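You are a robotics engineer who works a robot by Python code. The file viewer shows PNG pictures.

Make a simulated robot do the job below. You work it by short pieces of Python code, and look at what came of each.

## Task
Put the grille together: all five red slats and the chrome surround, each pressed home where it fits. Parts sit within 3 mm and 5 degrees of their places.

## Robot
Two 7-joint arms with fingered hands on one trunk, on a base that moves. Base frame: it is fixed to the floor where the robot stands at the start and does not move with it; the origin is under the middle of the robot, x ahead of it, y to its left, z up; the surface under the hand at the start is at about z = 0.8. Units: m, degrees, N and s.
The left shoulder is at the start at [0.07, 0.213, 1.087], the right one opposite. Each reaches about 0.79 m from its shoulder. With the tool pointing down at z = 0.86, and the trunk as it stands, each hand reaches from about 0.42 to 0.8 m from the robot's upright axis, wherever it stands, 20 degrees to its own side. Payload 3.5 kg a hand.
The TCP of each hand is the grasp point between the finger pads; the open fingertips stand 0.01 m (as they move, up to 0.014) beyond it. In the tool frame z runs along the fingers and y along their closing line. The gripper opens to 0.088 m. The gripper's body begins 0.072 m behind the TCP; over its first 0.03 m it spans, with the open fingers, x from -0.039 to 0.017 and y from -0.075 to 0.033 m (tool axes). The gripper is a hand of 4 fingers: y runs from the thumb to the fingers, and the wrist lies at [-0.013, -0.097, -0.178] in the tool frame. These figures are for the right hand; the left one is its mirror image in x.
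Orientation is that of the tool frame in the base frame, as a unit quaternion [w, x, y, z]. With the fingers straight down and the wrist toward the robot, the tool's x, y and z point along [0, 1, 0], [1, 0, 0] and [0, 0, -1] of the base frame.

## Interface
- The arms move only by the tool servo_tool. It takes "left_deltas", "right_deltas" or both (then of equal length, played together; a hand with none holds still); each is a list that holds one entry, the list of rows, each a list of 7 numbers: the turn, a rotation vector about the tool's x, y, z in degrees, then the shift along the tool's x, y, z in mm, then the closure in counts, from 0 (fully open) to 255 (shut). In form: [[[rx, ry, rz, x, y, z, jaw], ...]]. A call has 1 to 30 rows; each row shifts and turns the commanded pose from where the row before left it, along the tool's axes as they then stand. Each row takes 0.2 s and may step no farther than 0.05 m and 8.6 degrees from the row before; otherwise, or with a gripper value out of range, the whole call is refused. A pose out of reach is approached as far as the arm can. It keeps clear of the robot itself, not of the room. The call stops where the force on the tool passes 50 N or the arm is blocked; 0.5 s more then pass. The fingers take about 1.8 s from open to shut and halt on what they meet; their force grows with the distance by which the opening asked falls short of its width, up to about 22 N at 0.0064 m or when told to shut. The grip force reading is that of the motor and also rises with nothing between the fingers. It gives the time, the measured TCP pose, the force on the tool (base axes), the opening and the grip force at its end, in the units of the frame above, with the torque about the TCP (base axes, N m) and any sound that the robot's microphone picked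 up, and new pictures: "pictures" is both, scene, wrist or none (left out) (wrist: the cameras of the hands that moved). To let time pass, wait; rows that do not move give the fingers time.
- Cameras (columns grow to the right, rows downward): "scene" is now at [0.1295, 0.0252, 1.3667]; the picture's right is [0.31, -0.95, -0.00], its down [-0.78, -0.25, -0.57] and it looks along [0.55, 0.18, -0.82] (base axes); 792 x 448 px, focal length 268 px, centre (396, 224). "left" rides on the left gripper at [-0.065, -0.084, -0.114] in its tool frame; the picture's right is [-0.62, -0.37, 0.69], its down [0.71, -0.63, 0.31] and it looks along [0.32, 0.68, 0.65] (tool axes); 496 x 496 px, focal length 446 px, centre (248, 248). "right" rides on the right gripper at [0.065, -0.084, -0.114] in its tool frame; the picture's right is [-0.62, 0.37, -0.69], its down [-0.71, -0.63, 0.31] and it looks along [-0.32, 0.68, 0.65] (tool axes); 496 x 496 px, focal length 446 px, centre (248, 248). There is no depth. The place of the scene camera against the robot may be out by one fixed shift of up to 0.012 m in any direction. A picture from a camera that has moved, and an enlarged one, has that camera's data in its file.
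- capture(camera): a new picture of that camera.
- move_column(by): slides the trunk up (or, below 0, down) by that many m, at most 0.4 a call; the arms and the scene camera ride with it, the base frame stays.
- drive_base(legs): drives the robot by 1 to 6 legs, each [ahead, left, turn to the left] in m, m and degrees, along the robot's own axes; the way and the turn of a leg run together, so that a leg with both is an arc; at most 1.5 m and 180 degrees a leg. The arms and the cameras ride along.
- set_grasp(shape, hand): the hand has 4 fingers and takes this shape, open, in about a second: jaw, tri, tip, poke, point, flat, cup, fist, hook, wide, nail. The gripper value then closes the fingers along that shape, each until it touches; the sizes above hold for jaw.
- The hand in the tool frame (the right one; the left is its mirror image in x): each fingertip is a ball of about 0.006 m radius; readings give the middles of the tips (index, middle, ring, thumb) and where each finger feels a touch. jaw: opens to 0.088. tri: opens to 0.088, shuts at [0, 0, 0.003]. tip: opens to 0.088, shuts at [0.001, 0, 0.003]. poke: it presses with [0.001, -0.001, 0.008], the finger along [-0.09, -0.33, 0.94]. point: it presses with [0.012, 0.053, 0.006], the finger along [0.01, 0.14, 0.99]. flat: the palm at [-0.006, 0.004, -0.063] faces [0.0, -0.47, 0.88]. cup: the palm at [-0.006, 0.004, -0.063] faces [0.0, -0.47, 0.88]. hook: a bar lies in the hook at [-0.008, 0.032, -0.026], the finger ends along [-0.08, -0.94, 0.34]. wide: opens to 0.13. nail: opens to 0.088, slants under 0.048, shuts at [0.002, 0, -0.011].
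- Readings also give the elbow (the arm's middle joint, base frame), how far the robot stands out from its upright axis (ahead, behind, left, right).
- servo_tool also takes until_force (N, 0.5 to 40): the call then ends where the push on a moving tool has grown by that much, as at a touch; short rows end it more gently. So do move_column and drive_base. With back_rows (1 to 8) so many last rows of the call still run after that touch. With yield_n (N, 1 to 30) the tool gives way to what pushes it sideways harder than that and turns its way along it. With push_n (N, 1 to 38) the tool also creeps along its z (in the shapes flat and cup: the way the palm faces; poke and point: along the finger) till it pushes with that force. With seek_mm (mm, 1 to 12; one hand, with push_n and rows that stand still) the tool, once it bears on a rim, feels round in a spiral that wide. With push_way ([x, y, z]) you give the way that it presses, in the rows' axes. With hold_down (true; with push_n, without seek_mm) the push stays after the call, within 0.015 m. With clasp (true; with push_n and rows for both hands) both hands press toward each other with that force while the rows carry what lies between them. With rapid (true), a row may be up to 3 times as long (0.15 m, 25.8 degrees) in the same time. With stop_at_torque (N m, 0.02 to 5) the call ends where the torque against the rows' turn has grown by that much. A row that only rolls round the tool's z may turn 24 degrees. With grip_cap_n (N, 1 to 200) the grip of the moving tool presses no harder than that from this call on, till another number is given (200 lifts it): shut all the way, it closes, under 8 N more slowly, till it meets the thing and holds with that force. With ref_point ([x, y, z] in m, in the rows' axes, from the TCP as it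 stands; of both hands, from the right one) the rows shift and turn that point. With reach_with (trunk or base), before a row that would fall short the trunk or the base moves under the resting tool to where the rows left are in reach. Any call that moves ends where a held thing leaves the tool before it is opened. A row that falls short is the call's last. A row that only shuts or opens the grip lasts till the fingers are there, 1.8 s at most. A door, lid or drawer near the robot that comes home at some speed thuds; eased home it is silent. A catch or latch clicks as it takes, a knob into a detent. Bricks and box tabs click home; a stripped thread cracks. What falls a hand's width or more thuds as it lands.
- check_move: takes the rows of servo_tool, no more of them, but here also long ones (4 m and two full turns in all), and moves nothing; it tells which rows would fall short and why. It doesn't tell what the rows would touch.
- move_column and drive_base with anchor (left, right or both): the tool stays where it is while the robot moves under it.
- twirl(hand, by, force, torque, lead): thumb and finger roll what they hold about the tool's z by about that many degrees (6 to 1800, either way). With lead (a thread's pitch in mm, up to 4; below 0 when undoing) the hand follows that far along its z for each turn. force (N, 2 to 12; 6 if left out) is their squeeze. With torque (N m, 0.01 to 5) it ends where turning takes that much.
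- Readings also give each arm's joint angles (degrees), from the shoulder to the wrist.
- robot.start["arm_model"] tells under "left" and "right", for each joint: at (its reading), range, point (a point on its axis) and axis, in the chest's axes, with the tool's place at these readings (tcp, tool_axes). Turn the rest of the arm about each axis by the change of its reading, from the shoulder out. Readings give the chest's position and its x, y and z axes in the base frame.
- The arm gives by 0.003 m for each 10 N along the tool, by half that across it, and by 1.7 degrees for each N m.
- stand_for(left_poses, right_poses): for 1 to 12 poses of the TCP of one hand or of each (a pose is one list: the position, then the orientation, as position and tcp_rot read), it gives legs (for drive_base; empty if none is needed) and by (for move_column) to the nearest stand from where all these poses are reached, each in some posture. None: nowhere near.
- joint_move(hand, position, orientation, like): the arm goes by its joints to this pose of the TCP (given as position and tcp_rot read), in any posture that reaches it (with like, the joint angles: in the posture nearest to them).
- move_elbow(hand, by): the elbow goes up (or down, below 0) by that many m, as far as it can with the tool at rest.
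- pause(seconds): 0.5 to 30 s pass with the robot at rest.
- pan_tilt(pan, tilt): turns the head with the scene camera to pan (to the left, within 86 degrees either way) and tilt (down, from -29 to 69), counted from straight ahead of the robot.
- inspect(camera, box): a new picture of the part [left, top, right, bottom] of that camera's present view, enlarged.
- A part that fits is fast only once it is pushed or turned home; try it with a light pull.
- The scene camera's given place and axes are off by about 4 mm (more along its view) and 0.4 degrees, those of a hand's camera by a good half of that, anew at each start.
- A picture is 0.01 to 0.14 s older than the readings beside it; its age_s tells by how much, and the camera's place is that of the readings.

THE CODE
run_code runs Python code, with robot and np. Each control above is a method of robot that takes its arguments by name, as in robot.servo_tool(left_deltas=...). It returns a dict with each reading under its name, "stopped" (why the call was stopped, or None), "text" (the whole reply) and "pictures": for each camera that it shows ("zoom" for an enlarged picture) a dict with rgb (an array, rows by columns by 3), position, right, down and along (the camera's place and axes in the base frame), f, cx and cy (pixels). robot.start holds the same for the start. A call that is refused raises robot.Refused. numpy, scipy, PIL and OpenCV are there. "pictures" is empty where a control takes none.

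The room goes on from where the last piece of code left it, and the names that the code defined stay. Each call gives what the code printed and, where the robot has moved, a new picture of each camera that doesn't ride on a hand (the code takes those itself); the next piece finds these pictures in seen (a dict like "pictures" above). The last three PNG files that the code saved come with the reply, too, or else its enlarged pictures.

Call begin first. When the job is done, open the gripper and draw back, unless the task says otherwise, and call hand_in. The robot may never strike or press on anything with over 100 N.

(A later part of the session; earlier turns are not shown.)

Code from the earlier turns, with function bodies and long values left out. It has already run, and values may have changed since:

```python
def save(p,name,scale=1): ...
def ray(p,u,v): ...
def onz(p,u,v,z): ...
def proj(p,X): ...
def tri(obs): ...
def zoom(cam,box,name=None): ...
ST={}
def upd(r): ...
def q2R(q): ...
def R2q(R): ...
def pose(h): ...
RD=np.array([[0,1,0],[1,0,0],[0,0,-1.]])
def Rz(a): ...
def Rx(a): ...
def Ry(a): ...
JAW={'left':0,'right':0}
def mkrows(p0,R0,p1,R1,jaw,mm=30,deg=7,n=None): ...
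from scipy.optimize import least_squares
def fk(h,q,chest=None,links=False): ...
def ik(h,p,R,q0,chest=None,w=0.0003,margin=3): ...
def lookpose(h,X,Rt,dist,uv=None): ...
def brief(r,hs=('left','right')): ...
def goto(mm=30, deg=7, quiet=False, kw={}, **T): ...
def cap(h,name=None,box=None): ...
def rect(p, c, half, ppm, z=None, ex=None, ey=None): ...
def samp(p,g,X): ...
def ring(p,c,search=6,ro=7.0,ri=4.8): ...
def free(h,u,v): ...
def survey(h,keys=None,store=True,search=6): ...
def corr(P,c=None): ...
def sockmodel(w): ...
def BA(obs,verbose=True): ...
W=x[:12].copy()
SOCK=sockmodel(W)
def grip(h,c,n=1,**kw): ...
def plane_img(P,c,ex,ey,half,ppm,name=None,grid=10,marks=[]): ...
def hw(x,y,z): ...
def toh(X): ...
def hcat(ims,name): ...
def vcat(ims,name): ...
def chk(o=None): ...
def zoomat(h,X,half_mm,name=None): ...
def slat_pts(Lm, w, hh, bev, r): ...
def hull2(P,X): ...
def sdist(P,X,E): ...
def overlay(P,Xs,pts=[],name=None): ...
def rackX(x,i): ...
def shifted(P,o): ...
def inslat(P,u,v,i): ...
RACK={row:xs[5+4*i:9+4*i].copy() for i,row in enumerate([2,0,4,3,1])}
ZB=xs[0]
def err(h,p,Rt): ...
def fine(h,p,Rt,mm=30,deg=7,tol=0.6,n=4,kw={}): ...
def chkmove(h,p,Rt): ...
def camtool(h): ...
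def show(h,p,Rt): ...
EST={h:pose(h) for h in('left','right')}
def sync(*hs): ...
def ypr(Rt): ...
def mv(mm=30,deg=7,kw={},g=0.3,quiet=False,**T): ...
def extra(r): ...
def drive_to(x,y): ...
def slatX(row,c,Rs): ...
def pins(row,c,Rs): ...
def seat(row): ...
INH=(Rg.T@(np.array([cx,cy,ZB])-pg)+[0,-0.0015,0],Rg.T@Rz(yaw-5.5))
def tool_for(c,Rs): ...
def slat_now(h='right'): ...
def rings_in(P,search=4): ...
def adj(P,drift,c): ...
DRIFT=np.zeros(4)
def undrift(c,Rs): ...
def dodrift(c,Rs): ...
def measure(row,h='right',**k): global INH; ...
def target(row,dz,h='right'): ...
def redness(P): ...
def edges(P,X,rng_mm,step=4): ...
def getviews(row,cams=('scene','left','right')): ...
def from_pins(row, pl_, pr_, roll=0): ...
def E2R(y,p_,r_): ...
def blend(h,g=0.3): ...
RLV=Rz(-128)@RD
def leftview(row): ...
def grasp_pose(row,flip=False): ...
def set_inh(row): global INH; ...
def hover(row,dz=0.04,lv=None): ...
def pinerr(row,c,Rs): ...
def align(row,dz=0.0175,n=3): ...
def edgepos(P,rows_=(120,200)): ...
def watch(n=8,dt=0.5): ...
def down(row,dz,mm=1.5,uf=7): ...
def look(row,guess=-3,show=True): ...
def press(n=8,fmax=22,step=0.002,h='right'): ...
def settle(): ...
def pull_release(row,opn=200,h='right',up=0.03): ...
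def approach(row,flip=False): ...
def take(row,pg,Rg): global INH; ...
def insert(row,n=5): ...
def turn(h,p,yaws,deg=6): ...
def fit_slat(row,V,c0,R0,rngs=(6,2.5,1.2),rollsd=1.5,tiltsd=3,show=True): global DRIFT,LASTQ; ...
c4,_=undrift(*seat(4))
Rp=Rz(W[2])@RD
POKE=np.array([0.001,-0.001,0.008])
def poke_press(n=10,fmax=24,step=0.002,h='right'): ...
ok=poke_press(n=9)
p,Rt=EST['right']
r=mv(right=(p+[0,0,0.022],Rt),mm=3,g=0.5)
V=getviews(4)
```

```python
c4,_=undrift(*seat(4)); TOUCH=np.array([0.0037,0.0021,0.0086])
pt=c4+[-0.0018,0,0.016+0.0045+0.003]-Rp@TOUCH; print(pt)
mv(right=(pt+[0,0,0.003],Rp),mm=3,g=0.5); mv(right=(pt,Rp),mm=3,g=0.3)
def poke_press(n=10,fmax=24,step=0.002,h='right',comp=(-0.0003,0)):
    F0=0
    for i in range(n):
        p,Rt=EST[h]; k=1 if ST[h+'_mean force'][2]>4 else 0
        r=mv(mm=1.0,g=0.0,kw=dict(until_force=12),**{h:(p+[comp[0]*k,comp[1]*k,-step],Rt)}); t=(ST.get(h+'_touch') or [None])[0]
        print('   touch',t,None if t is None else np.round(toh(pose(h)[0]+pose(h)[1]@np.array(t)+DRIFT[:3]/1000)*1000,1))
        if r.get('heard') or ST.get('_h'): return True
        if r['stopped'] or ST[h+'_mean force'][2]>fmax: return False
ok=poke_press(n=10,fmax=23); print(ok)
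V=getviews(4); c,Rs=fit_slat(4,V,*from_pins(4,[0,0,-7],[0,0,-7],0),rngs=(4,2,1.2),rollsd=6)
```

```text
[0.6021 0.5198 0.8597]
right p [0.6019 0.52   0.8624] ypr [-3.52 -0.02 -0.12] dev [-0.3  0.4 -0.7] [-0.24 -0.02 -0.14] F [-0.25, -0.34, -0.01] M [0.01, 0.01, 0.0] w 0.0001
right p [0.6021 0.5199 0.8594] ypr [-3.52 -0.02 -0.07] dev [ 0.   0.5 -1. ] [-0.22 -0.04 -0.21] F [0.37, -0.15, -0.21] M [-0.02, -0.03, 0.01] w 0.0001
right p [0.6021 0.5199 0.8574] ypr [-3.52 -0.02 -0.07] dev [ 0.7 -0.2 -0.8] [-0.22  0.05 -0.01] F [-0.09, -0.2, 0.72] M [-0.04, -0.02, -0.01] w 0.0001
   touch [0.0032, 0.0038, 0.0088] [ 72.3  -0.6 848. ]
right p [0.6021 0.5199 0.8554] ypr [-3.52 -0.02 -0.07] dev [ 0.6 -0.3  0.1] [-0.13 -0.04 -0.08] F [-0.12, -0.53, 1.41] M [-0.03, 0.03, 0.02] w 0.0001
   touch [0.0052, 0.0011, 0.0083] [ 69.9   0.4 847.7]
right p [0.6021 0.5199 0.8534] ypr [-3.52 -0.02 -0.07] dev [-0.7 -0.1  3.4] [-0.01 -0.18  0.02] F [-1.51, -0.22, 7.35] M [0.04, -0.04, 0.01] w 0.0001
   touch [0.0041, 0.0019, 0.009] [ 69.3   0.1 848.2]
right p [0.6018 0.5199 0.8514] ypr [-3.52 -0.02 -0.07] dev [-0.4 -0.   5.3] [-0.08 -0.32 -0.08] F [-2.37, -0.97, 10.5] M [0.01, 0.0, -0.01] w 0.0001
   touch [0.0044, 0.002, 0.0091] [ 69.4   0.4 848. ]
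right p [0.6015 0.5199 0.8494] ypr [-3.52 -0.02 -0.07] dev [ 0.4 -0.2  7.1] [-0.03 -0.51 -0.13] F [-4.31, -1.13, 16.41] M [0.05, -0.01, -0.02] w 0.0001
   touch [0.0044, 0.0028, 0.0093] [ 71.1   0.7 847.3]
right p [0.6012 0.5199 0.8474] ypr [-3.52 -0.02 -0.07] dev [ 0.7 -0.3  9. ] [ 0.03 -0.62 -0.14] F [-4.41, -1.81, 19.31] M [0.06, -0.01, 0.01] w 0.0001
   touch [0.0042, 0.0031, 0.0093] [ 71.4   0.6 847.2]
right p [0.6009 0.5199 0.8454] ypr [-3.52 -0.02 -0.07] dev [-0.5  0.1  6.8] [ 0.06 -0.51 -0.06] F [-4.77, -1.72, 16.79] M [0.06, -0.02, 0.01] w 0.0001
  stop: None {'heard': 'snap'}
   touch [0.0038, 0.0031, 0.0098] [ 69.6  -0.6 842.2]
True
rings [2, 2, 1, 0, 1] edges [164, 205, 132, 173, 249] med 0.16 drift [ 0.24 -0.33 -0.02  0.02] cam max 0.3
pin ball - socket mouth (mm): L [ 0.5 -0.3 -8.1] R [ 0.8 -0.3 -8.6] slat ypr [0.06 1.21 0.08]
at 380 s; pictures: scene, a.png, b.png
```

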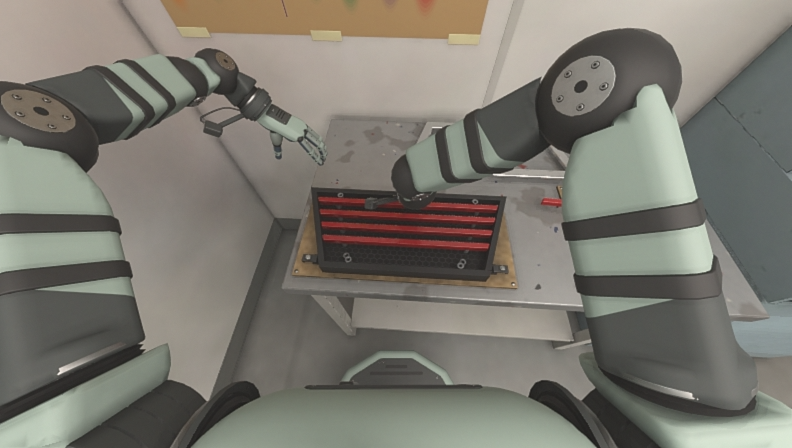

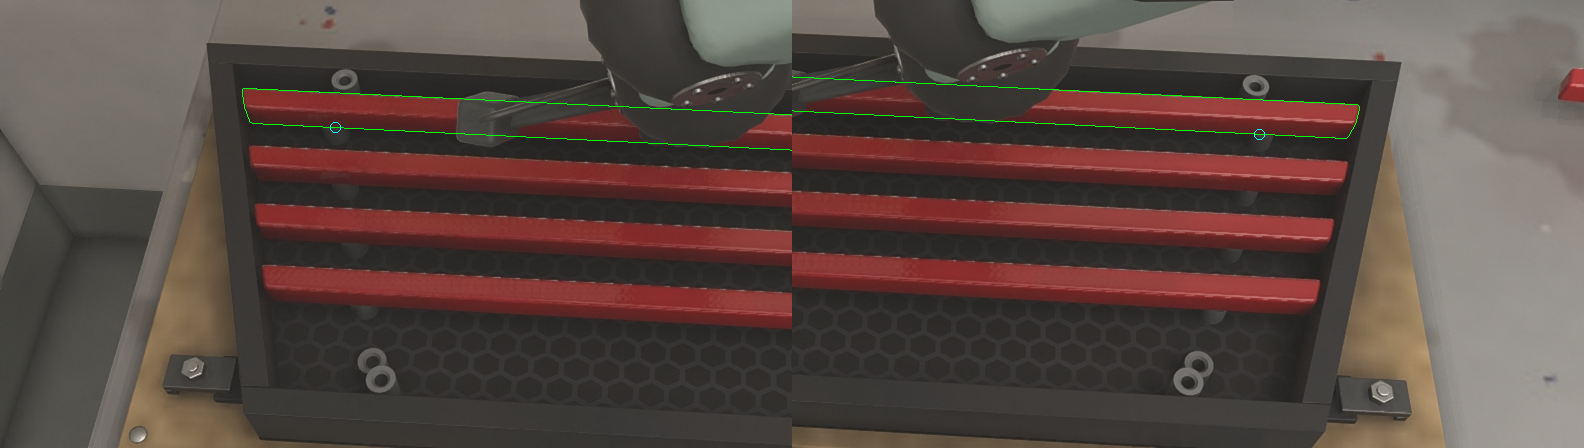

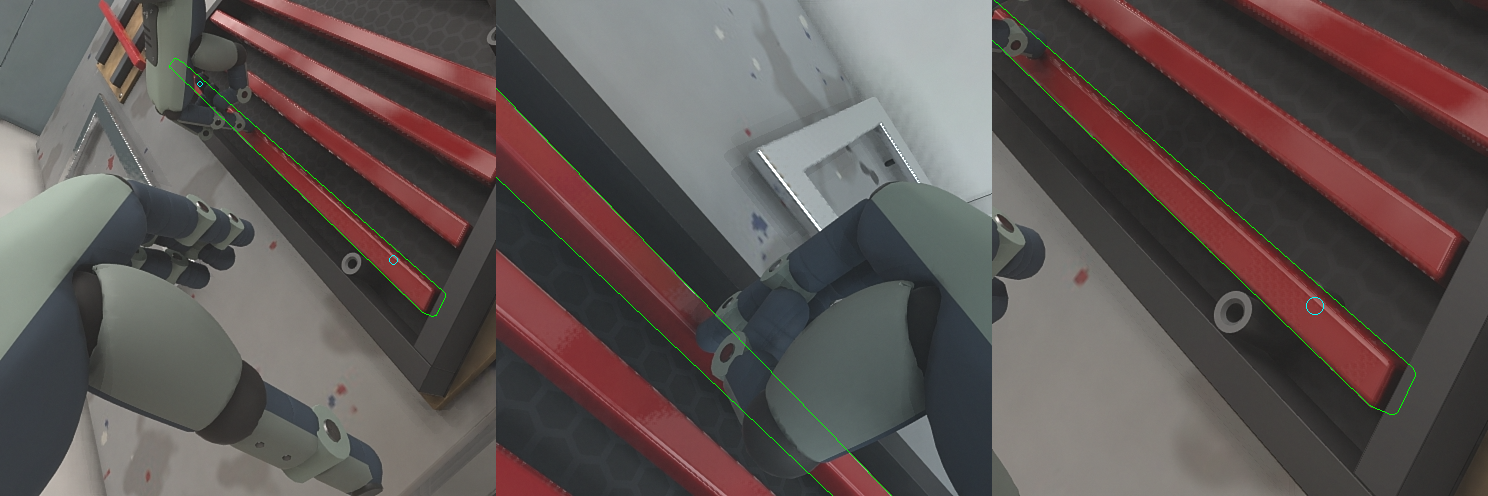

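```python
DONE=[1,2,3,4]
p,Rt=EST['right']; mv(right=(p+[0,0,0.03],Rt),mm=4,g=0.5,quiet=True)
mv(right=(np.array([0.57,0.42,0.95]),RD),left=(np.array([0.62,0.77,1.02]),Rz(-110)@RD),quiet=True)
r=upd(robot.set_grasp(shape='jaw',hand='right')); JAW['right']=0; grip('right',168)
drive_to(0.07,0.19)
pg,Rg=grasp_pose(0,True); ph=np.r_[0.56,pg[1],0.92]
mv(right=(ph,RD),quiet=True)
print(turn('right',ph,[60,120,182]))
print(chkmove('right',pg,Rg))
```

```text
right p [0.5677 0.4195 0.948 ] ypr [ 0.2  -0.15  0.26] dev [-2.3 -0.5 -2. ] [ 0.26 -0.15  0.2 ] F [-0.18, 0.03, 0.09] M [0.0, 0.02, 0.03] w 0.0001
left p [0.6223 0.7669 1.0194] ypr [-109.99    0.13    0.01] dev [ 2.3 -3.1 -0.6] [ 0.12 -0.06  0.01] F [-0.15, 0.25, -0.04] M [0.0, 0.02, -0.02] w 0.0878
right 168 w 0.03 gf 0.0 [[0.005, 0.0211, 0.0043], [-0.0094, 0.0205, 0.0029], [-0.023, 0.0226, -0.0001], [0.0003, -0.0207, 0.002]] {}
base [0.0684, 0.1919, -0.2] None {} [0.6108 0.41   1.0195] [0.5533 0.0635 0.9487]
60 [140.4, 40.1, 18.2, 108.8, 7.2, -22.5, -79.2] [0.3067, -0.2043, 1.2756] [0.04, -0.03, -0.37] 0.03
120 [127.4, 24.1, 14.7, 81.7, -9.4, -69.1, -117.1] [0.3707, -0.1328, 1.2557] [-0.31, 0.1, -0.19] 0.03
182 [121.1, 0.3, -2.3, 66.6, -34.9, -91.2, -149.1] [0.4038, -0.0225, 1.2418] [-0.13, 0.14, -0.72] 0.03
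True
every row is in reach
right fingertips at the last pose, as now bent (base frame): [[0.573, -0.014, 0.832], [0.573, 0.0, 0.833], [0.571, 0.014, 0.836], [0.615, -0.007, 0.834]]
at 402 s; pictures: scene
```

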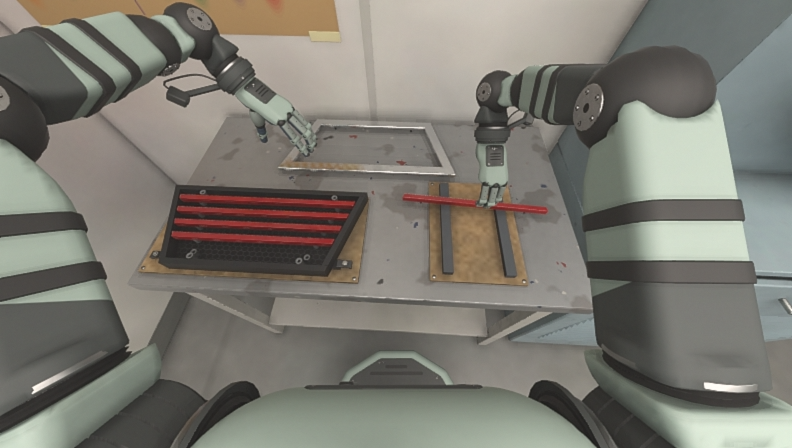

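```python
t=chkmove('right',pg,Rg)
if t.startswith('every row') and abs(abs(ypr(EST['right'][1])[0])-180)<5: pg,Rg=approach(0,True)
```

```text
right p [ 0.595  -0.0078  0.8776] ypr [-177.89   -0.01    0.  ] dev [-0.2  1.4  1. ] [-0.01  0.02  0.04] F [0.22, -0.01, -0.08] M [0.0, 0.0, 0.0] w 0.03
right p [ 0.5952 -0.0088  0.851 ] ypr [-177.91   -0.02    0.01] dev [ 0.3 -0.6 -0.1] [-0.03  0.03 -0.01] F [-0.02, -0.34, -0.12] M [-0.01, 0.03, 0.0] w 0.03
right p [ 0.5953 -0.008   0.8411] ypr [-177.91    0.03    0.01] dev [0.5 1.  0.1] [-0.03 -0.05  0.01] F [-0.24, -0.08, -0.02] M [-0.03, -0.02, -0.01] w 0.03
right p [ 0.5946 -0.0085  0.8371] ypr [-177.91   -0.01    0.  ] dev [-1.3  0.   0.2] [-0.01  0.03 -0.02] F [-0.4, 0.2, 0.06] M [0.01, -0.04, 0.0] w 0.03
at 408 s; pictures: scene, c.png
```

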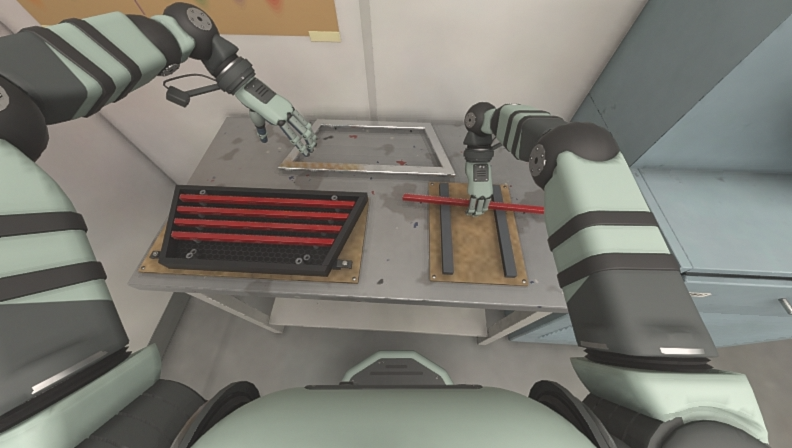

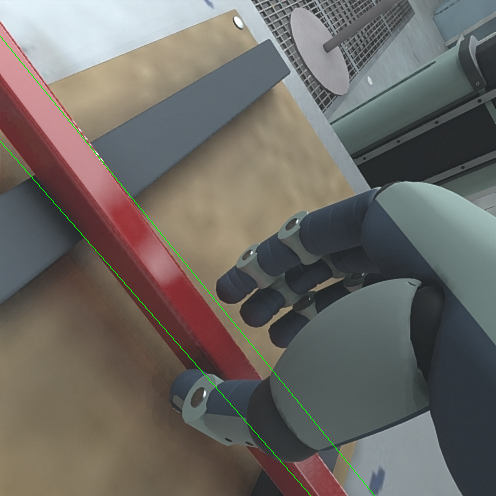

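```python
V=[corr(zoomat('scene',[0.596,0,0.83],130)),corr(cap('right'))]
for P in V: P['red']=redness(P)
z=RACK[0][:3].copy(); z[2]-=3
for rng in(10,5,2):
    X=lambda z: slatX(0,np.array([z[0],z[1],ZB]),Rz(z[2]))
    E=[edges(P,X(z),rng) for P in V]
    s=least_squares(lambda z:np.concatenate([sdist(P,X(z),e)/ppm for P,(e,ppm) in zip(V,E)]),z,x_scale=[1e-3,1e-3,.3],loss='soft_l1'); z=s.x
print(z,RACK[0],np.median(abs(s.fun))); hcat([overlay(P,[X(z)]) for P in V],'a.png')
RACK[0][:3]=z; pg,Rg=grasp_pose(0,True); print(pg,ypr(Rg))
mv(right=(pg,Rg),mm=3,deg=2,kw=dict(until_force=4))
```

```text
[  0.5999  -0.0062 172.6441] [  0.5959  -0.0044 176.5912   0.3615] 0.318663720098211
[ 0.5988 -0.0102  0.837 ] [178.14   0.     0.  ]
right p [ 0.5987 -0.0102  0.8372] ypr [178.21  -0.04   0.04] dev [-0.3 -0.1  0.5] [-0.13  0.14  0.21] F [0.04, -0.08, -0.16] M [0.0, 0.01, -0.02] w 0.03
at 409 s; pictures: scene, a.png
```

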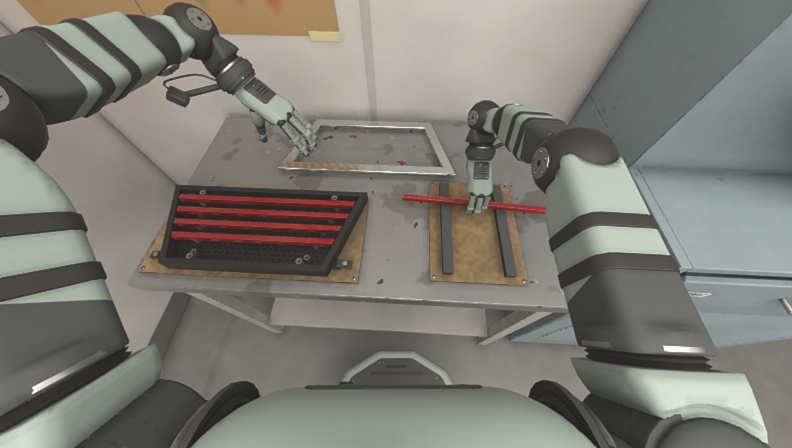

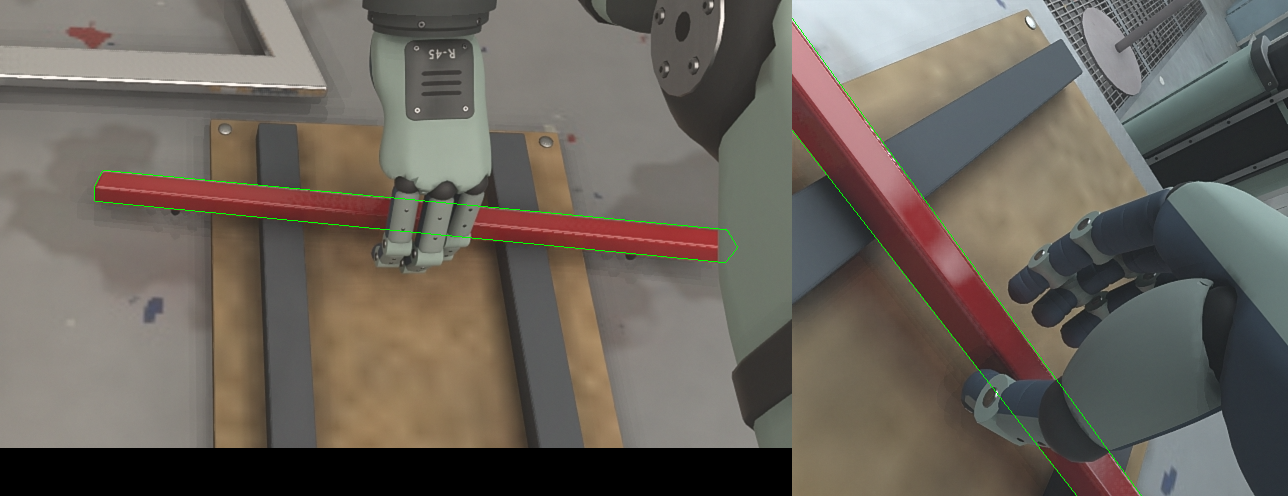

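```python
r=grip('right',255,grip_cap_n=14); print(extra(r)); settle(); set_inh(0); INH=(INH[0]+[-0.001,-0.002,0.001],INH[1])
mv(right=(pg+[0,0,0.035],Rg),mm=8,quiet=True); print(ST['right_grip_width'],edgepos(cap('right')))
ph=np.array([0.56,0.01,0.925])
mv(right=(ph,Rg),mm=15,quiet=True)
ok=turn('right',ph,[120,60,2],deg=4)
Q=cap('right'); overlay(corr(Q),[slatX(0,*slat_now())],name='c.png'); print(edgepos(Q))
if ok and ST['right_grip_width']>0.002:
    r=upd(robot.move_column(by=0.06)); settle(); sync()
    mv(right=(np.array([0.54,0.06,0.925]),Rz(2)@RD),left=(np.array([0.61,0.40,1.04]),RLV),mm=20,quiet=True)
    drive_to(0.02,0.55)
    hover(0)
    watch(3)
    c,Rs=measure(0,rngs=(9,4,2,1.2))
```

```text
right 255 w 0.01 gf 12.0 [[0.005, 0.0084, 0.003], [-0.009, 0.007, 0.0036], [-0.0232, 0.0059, 0.0], [-0.0004, -0.0168, 0.0035]] {'right_touch': [[0.0061, 0.004, 0.0042], [-0.0084, 0.0019, 0.0036], [-0.0233, 0.0003, -0.0001], [-0.0001, -0.0111, 0.0026]]}
{}
0.0064 [44, 190, 280, 362]
120 [128.3, 22.0, 13.5, 83.0, -15.5, -67.4, -111.0] [0.3737, -0.1215, 1.2646] [-0.11, -0.17, -0.97] 0.006
60 [141.0, 37.1, 18.0, 110.2, 4.7, -21.0, -75.7] [0.3103, -0.1922, 1.2826] [0.01, 0.27, -0.29] 0.0065
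2 [144.7, 23.8, 24.9, 125.0, 30.5, 14.1, -8.5] [0.3187, -0.1264, 1.3248] [-0.32, -0.01, -0.54] 0.0053
[70, 210, 309, 372]
base [0.0193, 0.5535, 0.0] None {} [0.5598 0.7651 1.0394] [0.4932 0.4236 0.9255]
right p [0.4658 0.536  0.8813] ypr [ 2.16 -0.11 -0.03] dev [ 0.2 -0.3  0.5] [-0.14 -0.15  0.14] F [0.44, -0.14, -0.84] M [-0.01, 0.04, -0.02] w 0.0053
left p [0.5581 0.7027 0.9596] ypr [-128.05    0.01    0.03] dev [-0.1 -0.2 -0.9] [-0.02 -0.07 -0.1 ] F [-0.39, 0.26, -0.08] M [0.03, 0.01, 0.01] w 0.0878
441.4 [47, 163, 304, 419] 0.0053 13.9 [0.0085, 0.008, 0.0053, -0.0137]
441.9 [46, 162, 304, 419] 0.0053 13.8 [0.0085, 0.008, 0.0053, -0.0137]
442.4 [47, 162, 304, 419] 0.0053 13.9 [0.0085, 0.008, 0.0053, -0.0137]
rings [1, 1, 1, 0, 1] edges [84, 75, 134, 185, 229] med 0.18 drift [-0.61 -0.59 -0.22 -0.24] cam max 11.9
pin ball - socket mouth (mm): L [-1.1  1.2 33. ] R [ 2.3  1.2 32.3] slat ypr [0.73 0.96 0.16]
in hand [-3.9 -1.5 12.1]
at 442 s; pictures: scene, c.png, a.png, b.png
```

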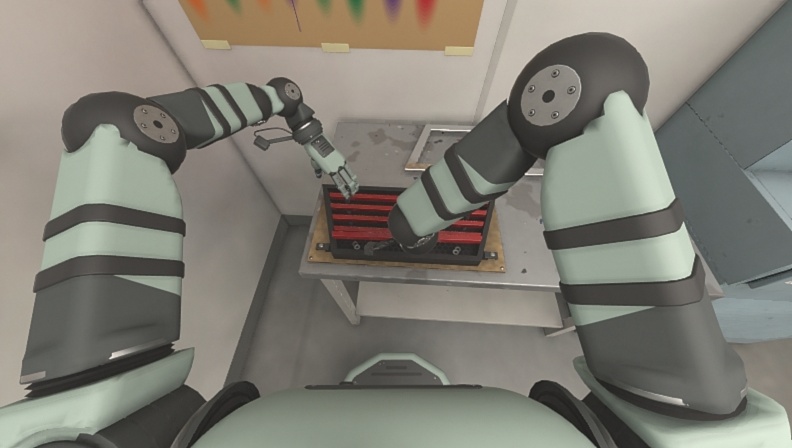

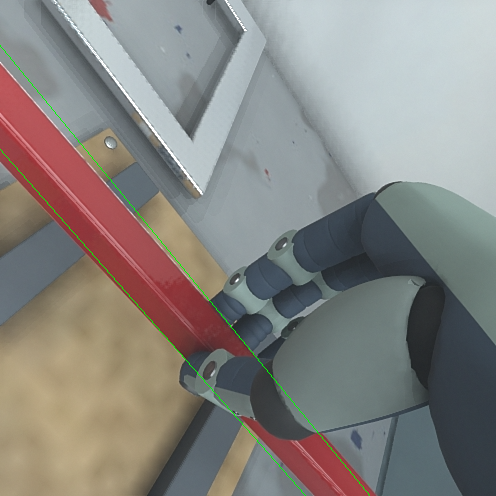

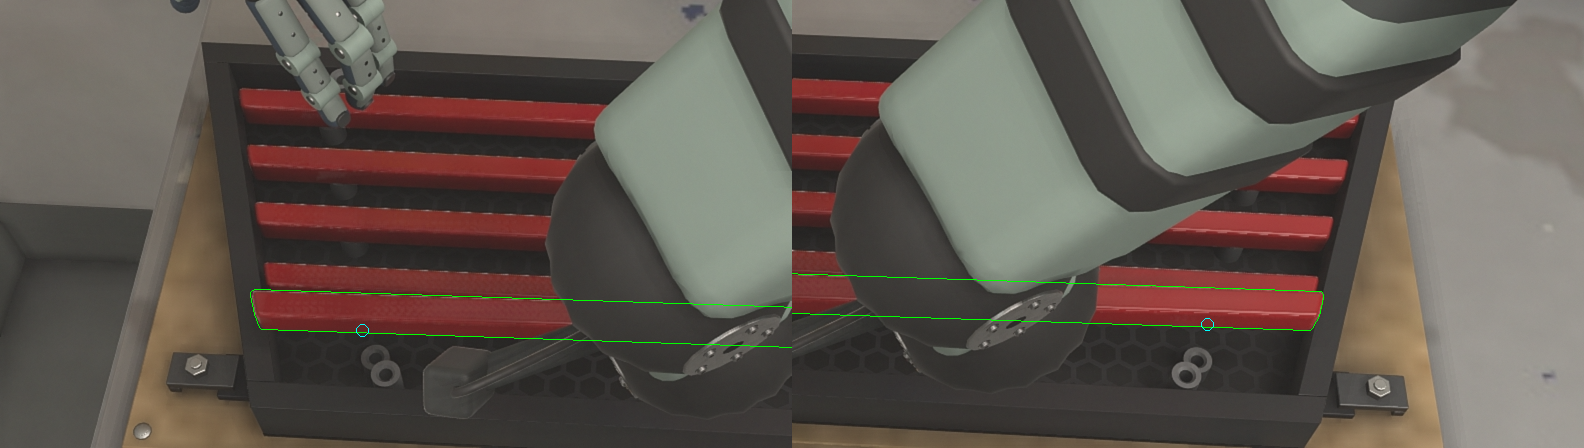

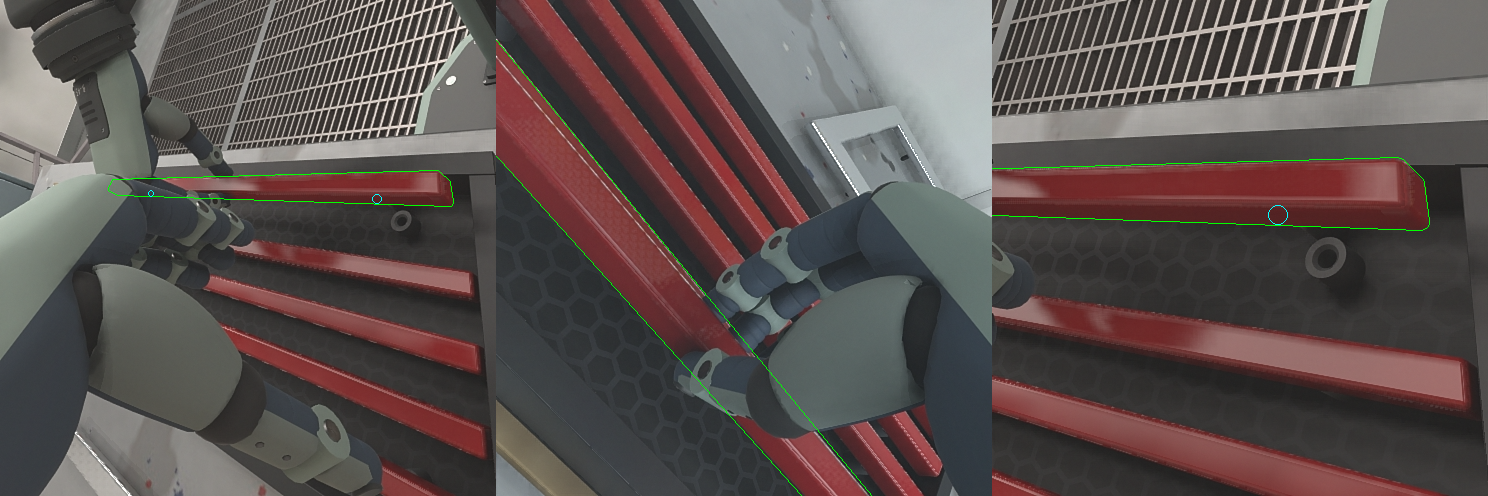

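```python
DONE=[4,3,2,1]; DRIFT=np.zeros(4)
def measure(row,h='right',cams=('scene','left','right'),**k):
    global INH
    V=getviews(row,cams); c,Rs=fit_slat(row,V,*dodrift(*slat_now(h)),**k)
    cb,Rb=undrift(c,Rs); p,Rt=EST[h]; INH=(Rt.T@(cb-p),Rt.T@Rb); print('in hand',np.round(INH[0]*1000,1))
    return c,Rs
c,Rs=measure(0,cams=('scene','left'),rngs=(3,1.5,1.2),show=False)
mv(right=target(0,0.021),mm=5,deg=2,g=0.0,quiet=True)
c,Rs=measure(0,rngs=(4,2,1.2))
```

```text
rings [1, 1, 1, 1] edges [84, 75, 135, 229] med 0.13 drift [-0.23  1.    0.14  0.05] cam max 0.6
pin ball - socket mouth (mm): L [-1.8  1.3 31.4] R [ 2.   1.3 33.9] slat ypr [ 0.83 -0.16 -0.53]
in hand [-4.9 -2.6 12.5]
rings [1, 1, 0, 0, 0] edges [152, 144, 131, 182, 226] med 0.15 drift [-0.04  0.93  0.48  0.09] cam max 0.5
pin ball - socket mouth (mm): L [ 2.3  0.  12.2] R [-2.5  0.1 11.8] slat ypr [-1.04 -1.33  0.08]
in hand [-4.7 -3.1 13.2]
at 444 s; pictures: scene, a.png, b.png
```

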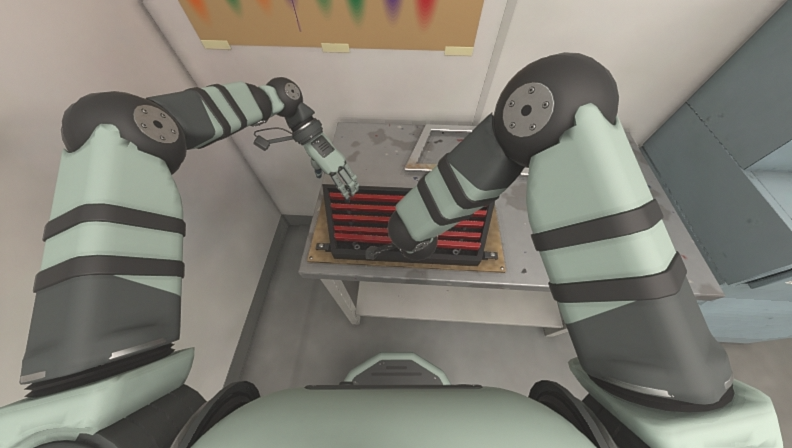

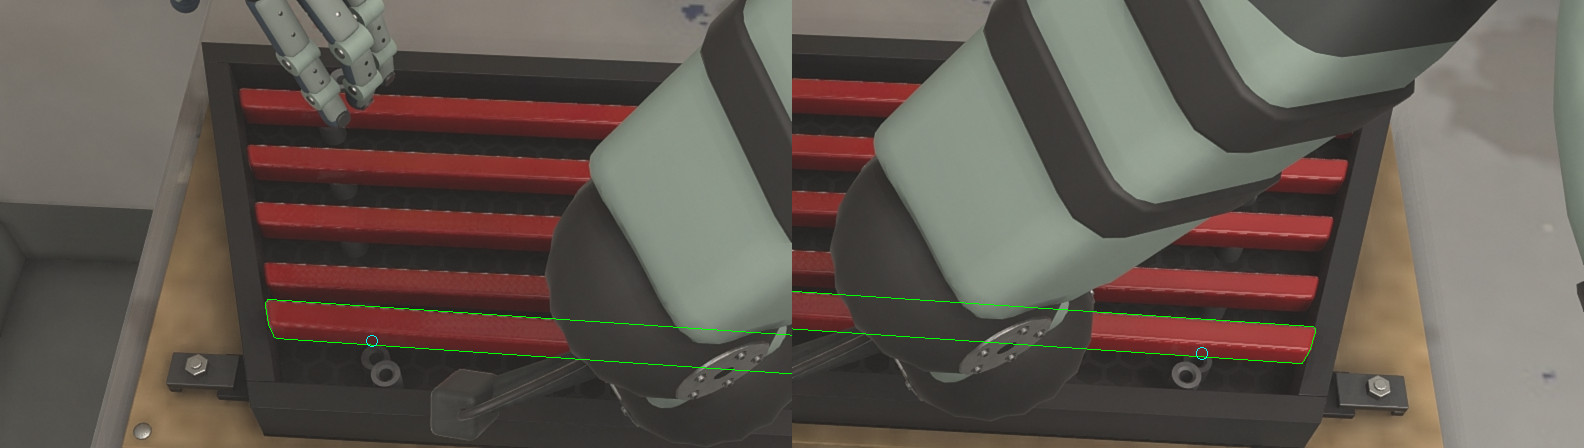

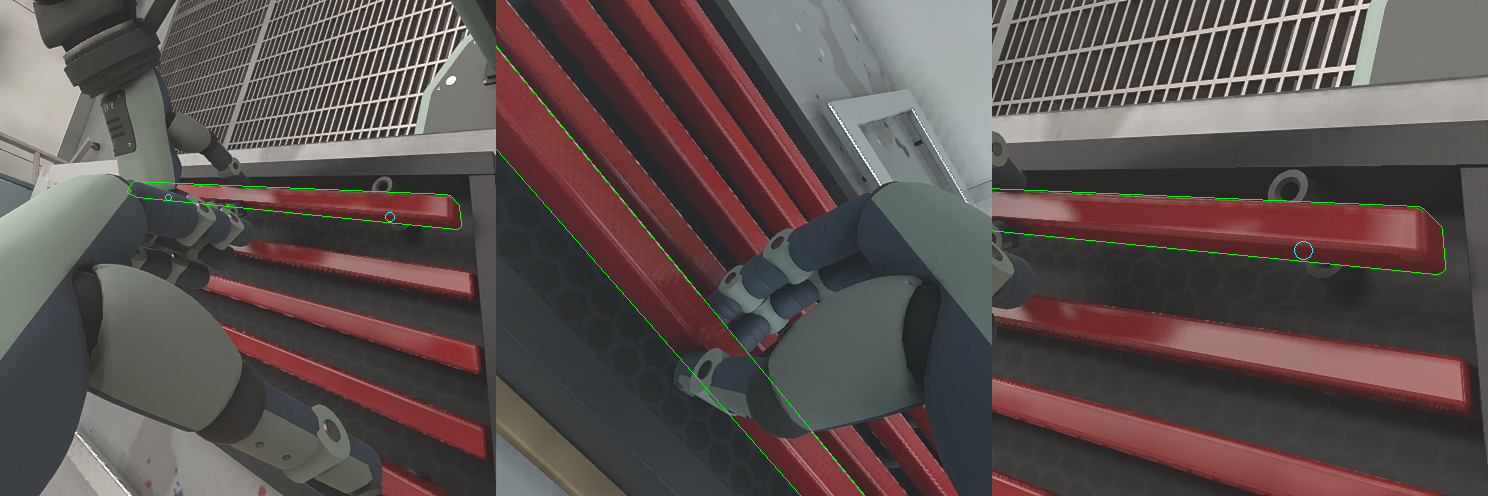

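```python
e=insert(0,n=6)
```

```text
rings [1, 1, 0, 0, 0] edges [157, 144, 129, 206, 226] med 0.16 drift [0.11 0.78 0.06 0.05] cam max 0.7
pin ball - socket mouth (mm): L [-0.  -0.2  8.9] R [-0.7 -0.1  6.8] slat ypr [-0.15 -0.18  0.46]
in hand [-4.7 -3.6 12.3]
right p [0.4666 0.5347 0.849 ] ypr [2.37 1.33 0.57] dev [-0.1  0.4  0.4] [ 0.38  0.09 -0.13] F [-0.32, -0.47, 0.31] M [-0.03, 0.02, 0.01] w 0.0054
right p [0.4666 0.5347 0.8455] ypr [2.37 1.33 0.57] dev [-0.7 -0.   2.5] [ 0.32  0.03 -0.16] F [0.02, -0.88, 4.5] M [-0.04, 0.02, -0.02] w 0.0054
rings [1, 1, 1, 0, 1] edges [145, 144, 115, 198, 194] med 0.16 drift [0.1  0.94 0.05 0.03] cam max 0.7
pin ball - socket mouth (mm): L [ 0.2 -0.8 -0.7] R [ 0.3 -0.8 -0.9] slat ypr [ 0.02 -0.3   0.04]
at 449 s; pictures: scene, a.png, b.png
```

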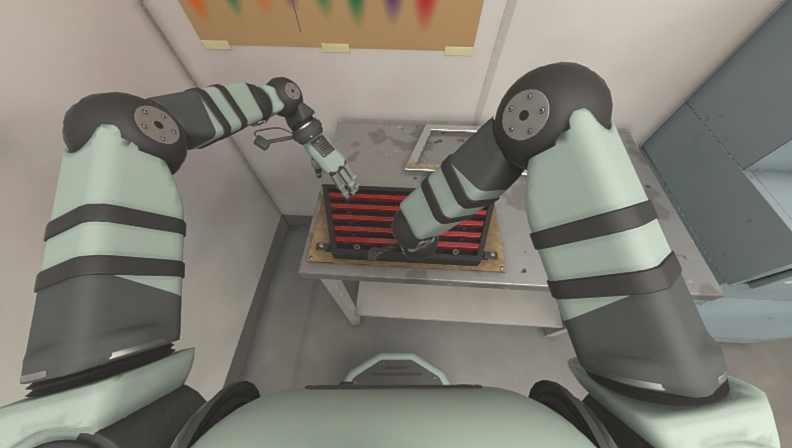

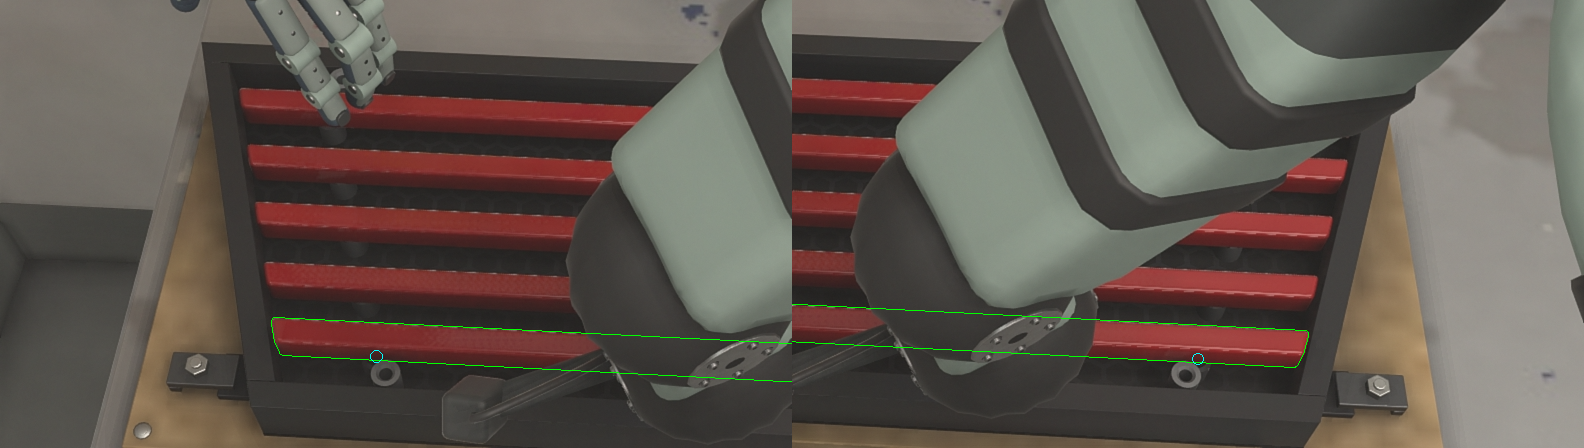

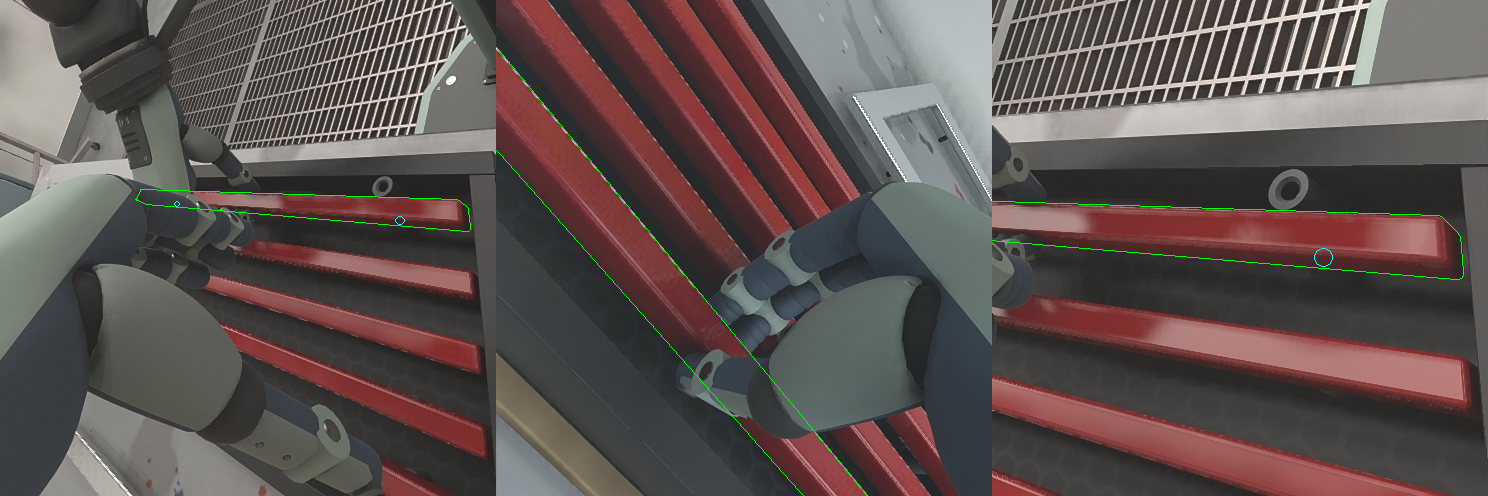

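```python
p,Rt=EST['right']; mv(right=(p,Rt),g=0,kw=dict(grip_cap_n=200))
ok=press(n=8,fmax=20); print(ok,ST.get('right_touch')); e=look(0,-8)
```

```text
right p [0.4666 0.5347 0.8455] ypr [2.37 1.33 0.57] dev [ 0.3 -0.4  1.8] [ 0.25  0.05 -0.24] F [-0.05, -1.64, 4.37] M [-0.03, 0.0, -0.06] w 0.0043
right p [0.4666 0.5345 0.8435] ypr [2.37 1.33 0.57] dev [-0.6 -0.6  2.2] [ 0.41 -0.07 -0.12] F [0.06, -0.05, 4.81] M [0.02, -0.01, -0.01] w 0.0046
right p [0.4666 0.5345 0.8415] ypr [2.37 1.33 0.57] dev [-0.9  0.3  3.3] [ 0.4  -0.2  -0.11] F [0.08, 0.16, 7.84] M [-0.01, 0.02, 0.01] w 0.0047
right p [0.4666 0.5345 0.8395] ypr [2.37 1.33 0.57] dev [-0.2  0.6  4.8] [ 0.43 -0.13 -0.08] F [-0.85, -0.84, 10.82] M [-0.04, 0.07, 0.01] w 0.0047
right p [0.4665 0.5344 0.8375] ypr [2.37 1.33 0.57] dev [-0.5 -0.7  5.5] [ 0.45 -0.28 -0.22] F [-0.73, -0.82, 12.94] M [-0.03, 0.03, -0.05] w 0.0049
right p [0.4664 0.5343 0.8355] ypr [2.37 1.33 0.57] dev [ 0.5 -0.4  7.3] [ 0.39 -0.38 -0.27] F [-1.67, -0.95, 17.0] M [-0.07, 0.04, -0.04] w 0.005
right p [0.4662 0.5342 0.8335] ypr [2.37 1.33 0.57] dev [-0.1  1.9  8.1] [ 0.34 -0.45  0.07] F [-2.74, 0.89, 16.92] M [-0.06, -0.13, 0.12] w 0.0052
right p [0.4659 0.5343 0.8315] ypr [2.37 1.33 0.57] dev [-0.5  1.3  9.1] [ 0.36 -0.72 -0.04] F [-2.66, -0.1, 22.25] M [-0.09, -0.15, -0.02] w 0.005
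False [[0.0037, 0.0038, 0.0026], [-0.0091, 0.0028, 0.0013], [-0.022, 0.002, -0.0002], [0.0, -0.01, 0.0027]]
rings [1, 1, 1, 0, 1] edges [84, 116, 132, 138, 136] med 0.26 drift [ 2.37  1.37 -0.6  -0.16] cam max 3.7
pin ball - socket mouth (mm): L [-7.  -2.  -5.1] R [-7.2 -1.9 -1.6] slat ypr [-0.3  19.51 -0.8 ]
at 460 s; pictures: scene, a.png, b.png
```

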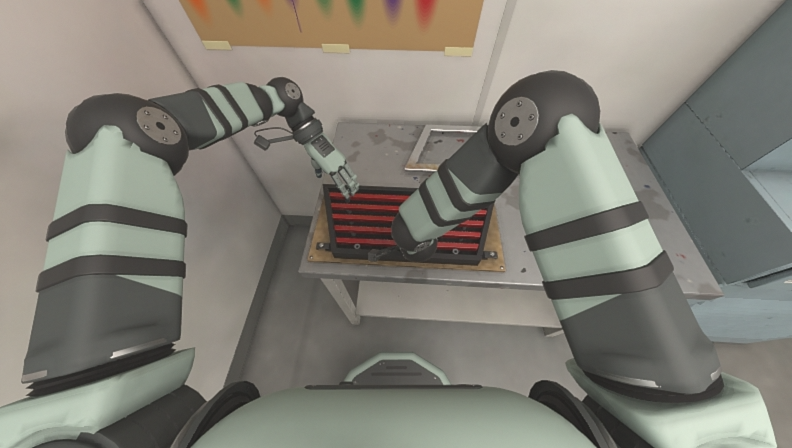

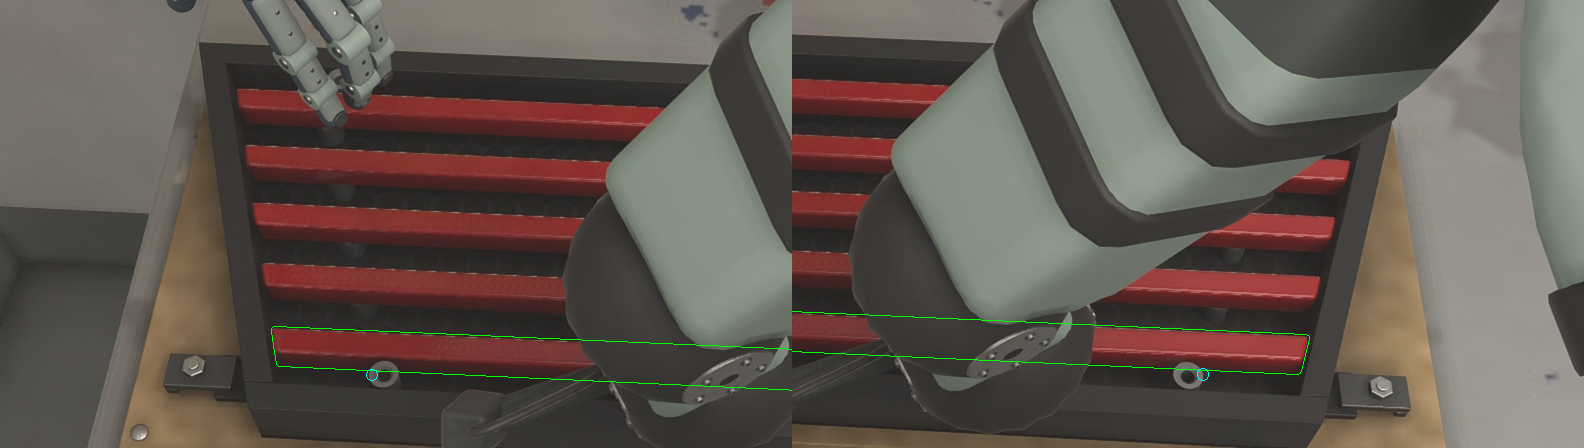

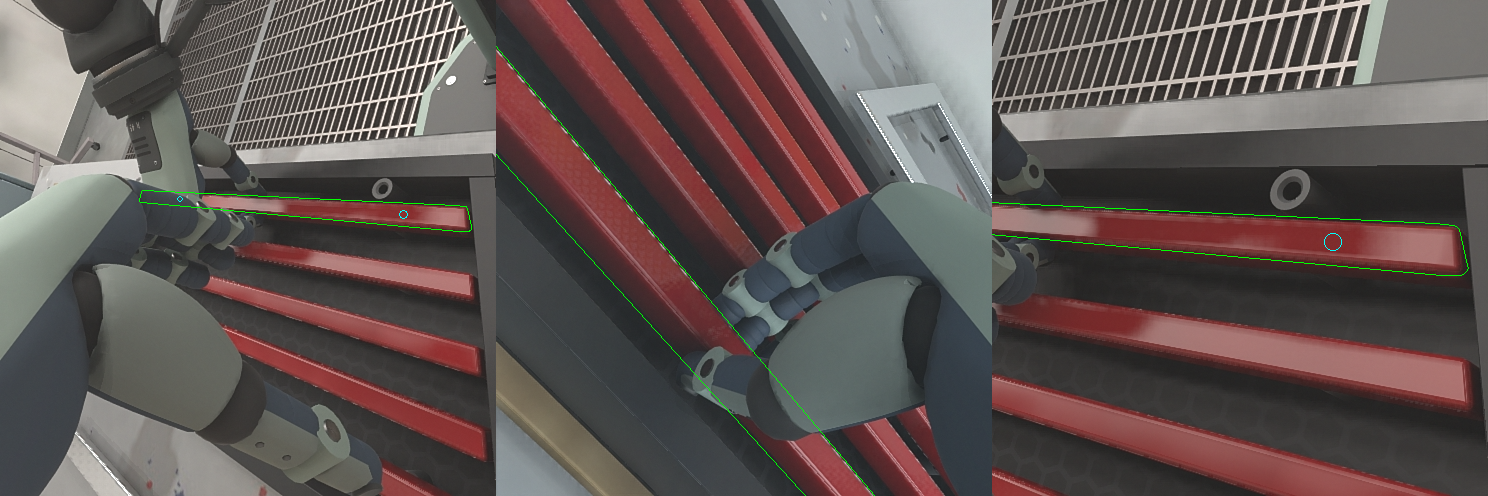

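```python
p,Rt=EST['right']; mv(right=(p+[0,0,0.009],Rt),mm=2,g=0)
r=grip('right',210); print(extra(r),ST['right_ft_force'])
p,Rt=EST['right']; mv(right=(p+[0,0,0.03],Rt),mm=4,g=0.5)
mv(right=(np.array([0.50,0.25,1.0]),RD),left=(np.array([0.56,0.80,1.02]),RLV),quiet=True)
def depths(rows=range(5),name='a.png'):
    # head camera only: pins taken as in their holes; the height of each end is fitted, the camera tied to the tall sockets
    V=[corr(zoomat('scene',hw(0,0.125,0.84),112)),corr(zoomat('scene',hw(0,-0.125,0.84),112))]
    for P in V: P['red']=redness(P)
    RG=[rings_in(adj(P,DRIFT0,np.zeros(6))) for P in V]; rows=list(rows)
    z=np.r_[np.zeros(6),0,np.tile([-8.0,-8.0],len(rows))]
    def un(z): return [adj(P,DRIFT0,z[:6]) for P in V],[slatX(k,*from_pins(k,[0,0,z[7+2*i]],[0,0,z[8+2*i]])) for i,k in enumerate(rows)]
    for rng in(3,1.5):
        Q,X=un(z); E=[[edges(q,x_,rng,step=8) for x_ in X] for q in Q]
        def f(z):
            Q,X=un(z); res=[z[:6]/[2,2,1,.15,.15,.15],z[6:7]/0.5]
            for q,ee,rg in zip(Q,E,RG):
                for x_,(e,ppm) in zip(X,ee):
                    if len(e): res.append((sdist(q,x_,e)/ppm-z[6])/0.5)
                for k,uv in rg.items(): res.append((proj(q,SOCK[k])-uv)/q['f']*((SOCK[k]-q['position'])@q['along'])*1000/0.05)
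            return np.concatenate(res)
        z=least_squares(f,z,loss='soft_l1',max_nfev=8).x
    Q,X=un(z); print([list(g) for g in RG],np.round(z[:7],2)); print({k:np.round(z[7+2*i:9+2*i],1).tolist() for i,k in enumerate(rows)})
    hcat([overlay(q,X) for q in Q],name)
DRIFT=np.array([0.1,0.9,0.05,0.03]); DRIFT0=DRIFT.copy()
depths()
```

```text
right p [0.4659 0.5343 0.8405] ypr [2.37 1.33 0.57] dev [-0.8  0.9  1.3] [ 0.35  0.05 -0.01] F [-0.13, 2.05, 1.46] M [-0.03, -0.09, 0.06] w 0.0052
right 210 w 0.0166 gf 0.1 [[0.0023, 0.0133, 0.0031], [-0.0084, 0.0092, 0.0021], [-0.023, 0.0112, 0.0], [0.0002, -0.0147, 0.0008]] {'right_touch': [None, [-0.0093, 0.0292, -0.0035], None, [0.001, -0.0243, -0.0019]]}
{} [-2.6, 1.0, 4.1]
right p [0.466  0.5336 0.8698] ypr [2.33 1.37 0.67] dev [ 0.2 -1.3 -1.3] [ 0.2   0.1  -0.09] F [-0.01, 0.17, -0.26] M [-0.02, 0.02, 0.02] w 0.0165
[['LF', 'LN'], ['RF', 'RN']] [ 0.31  0.09  0.44 -0.01  0.08  0.06 -0.31]
{0: [-8.8, -5.8], 1: [-7.3, -7.4], 2: [-8.6, -8.7], 3: [-8.5, -8.7], 4: [-7.1, -7.2]}
at 470 s; pictures: scene, a.png
```

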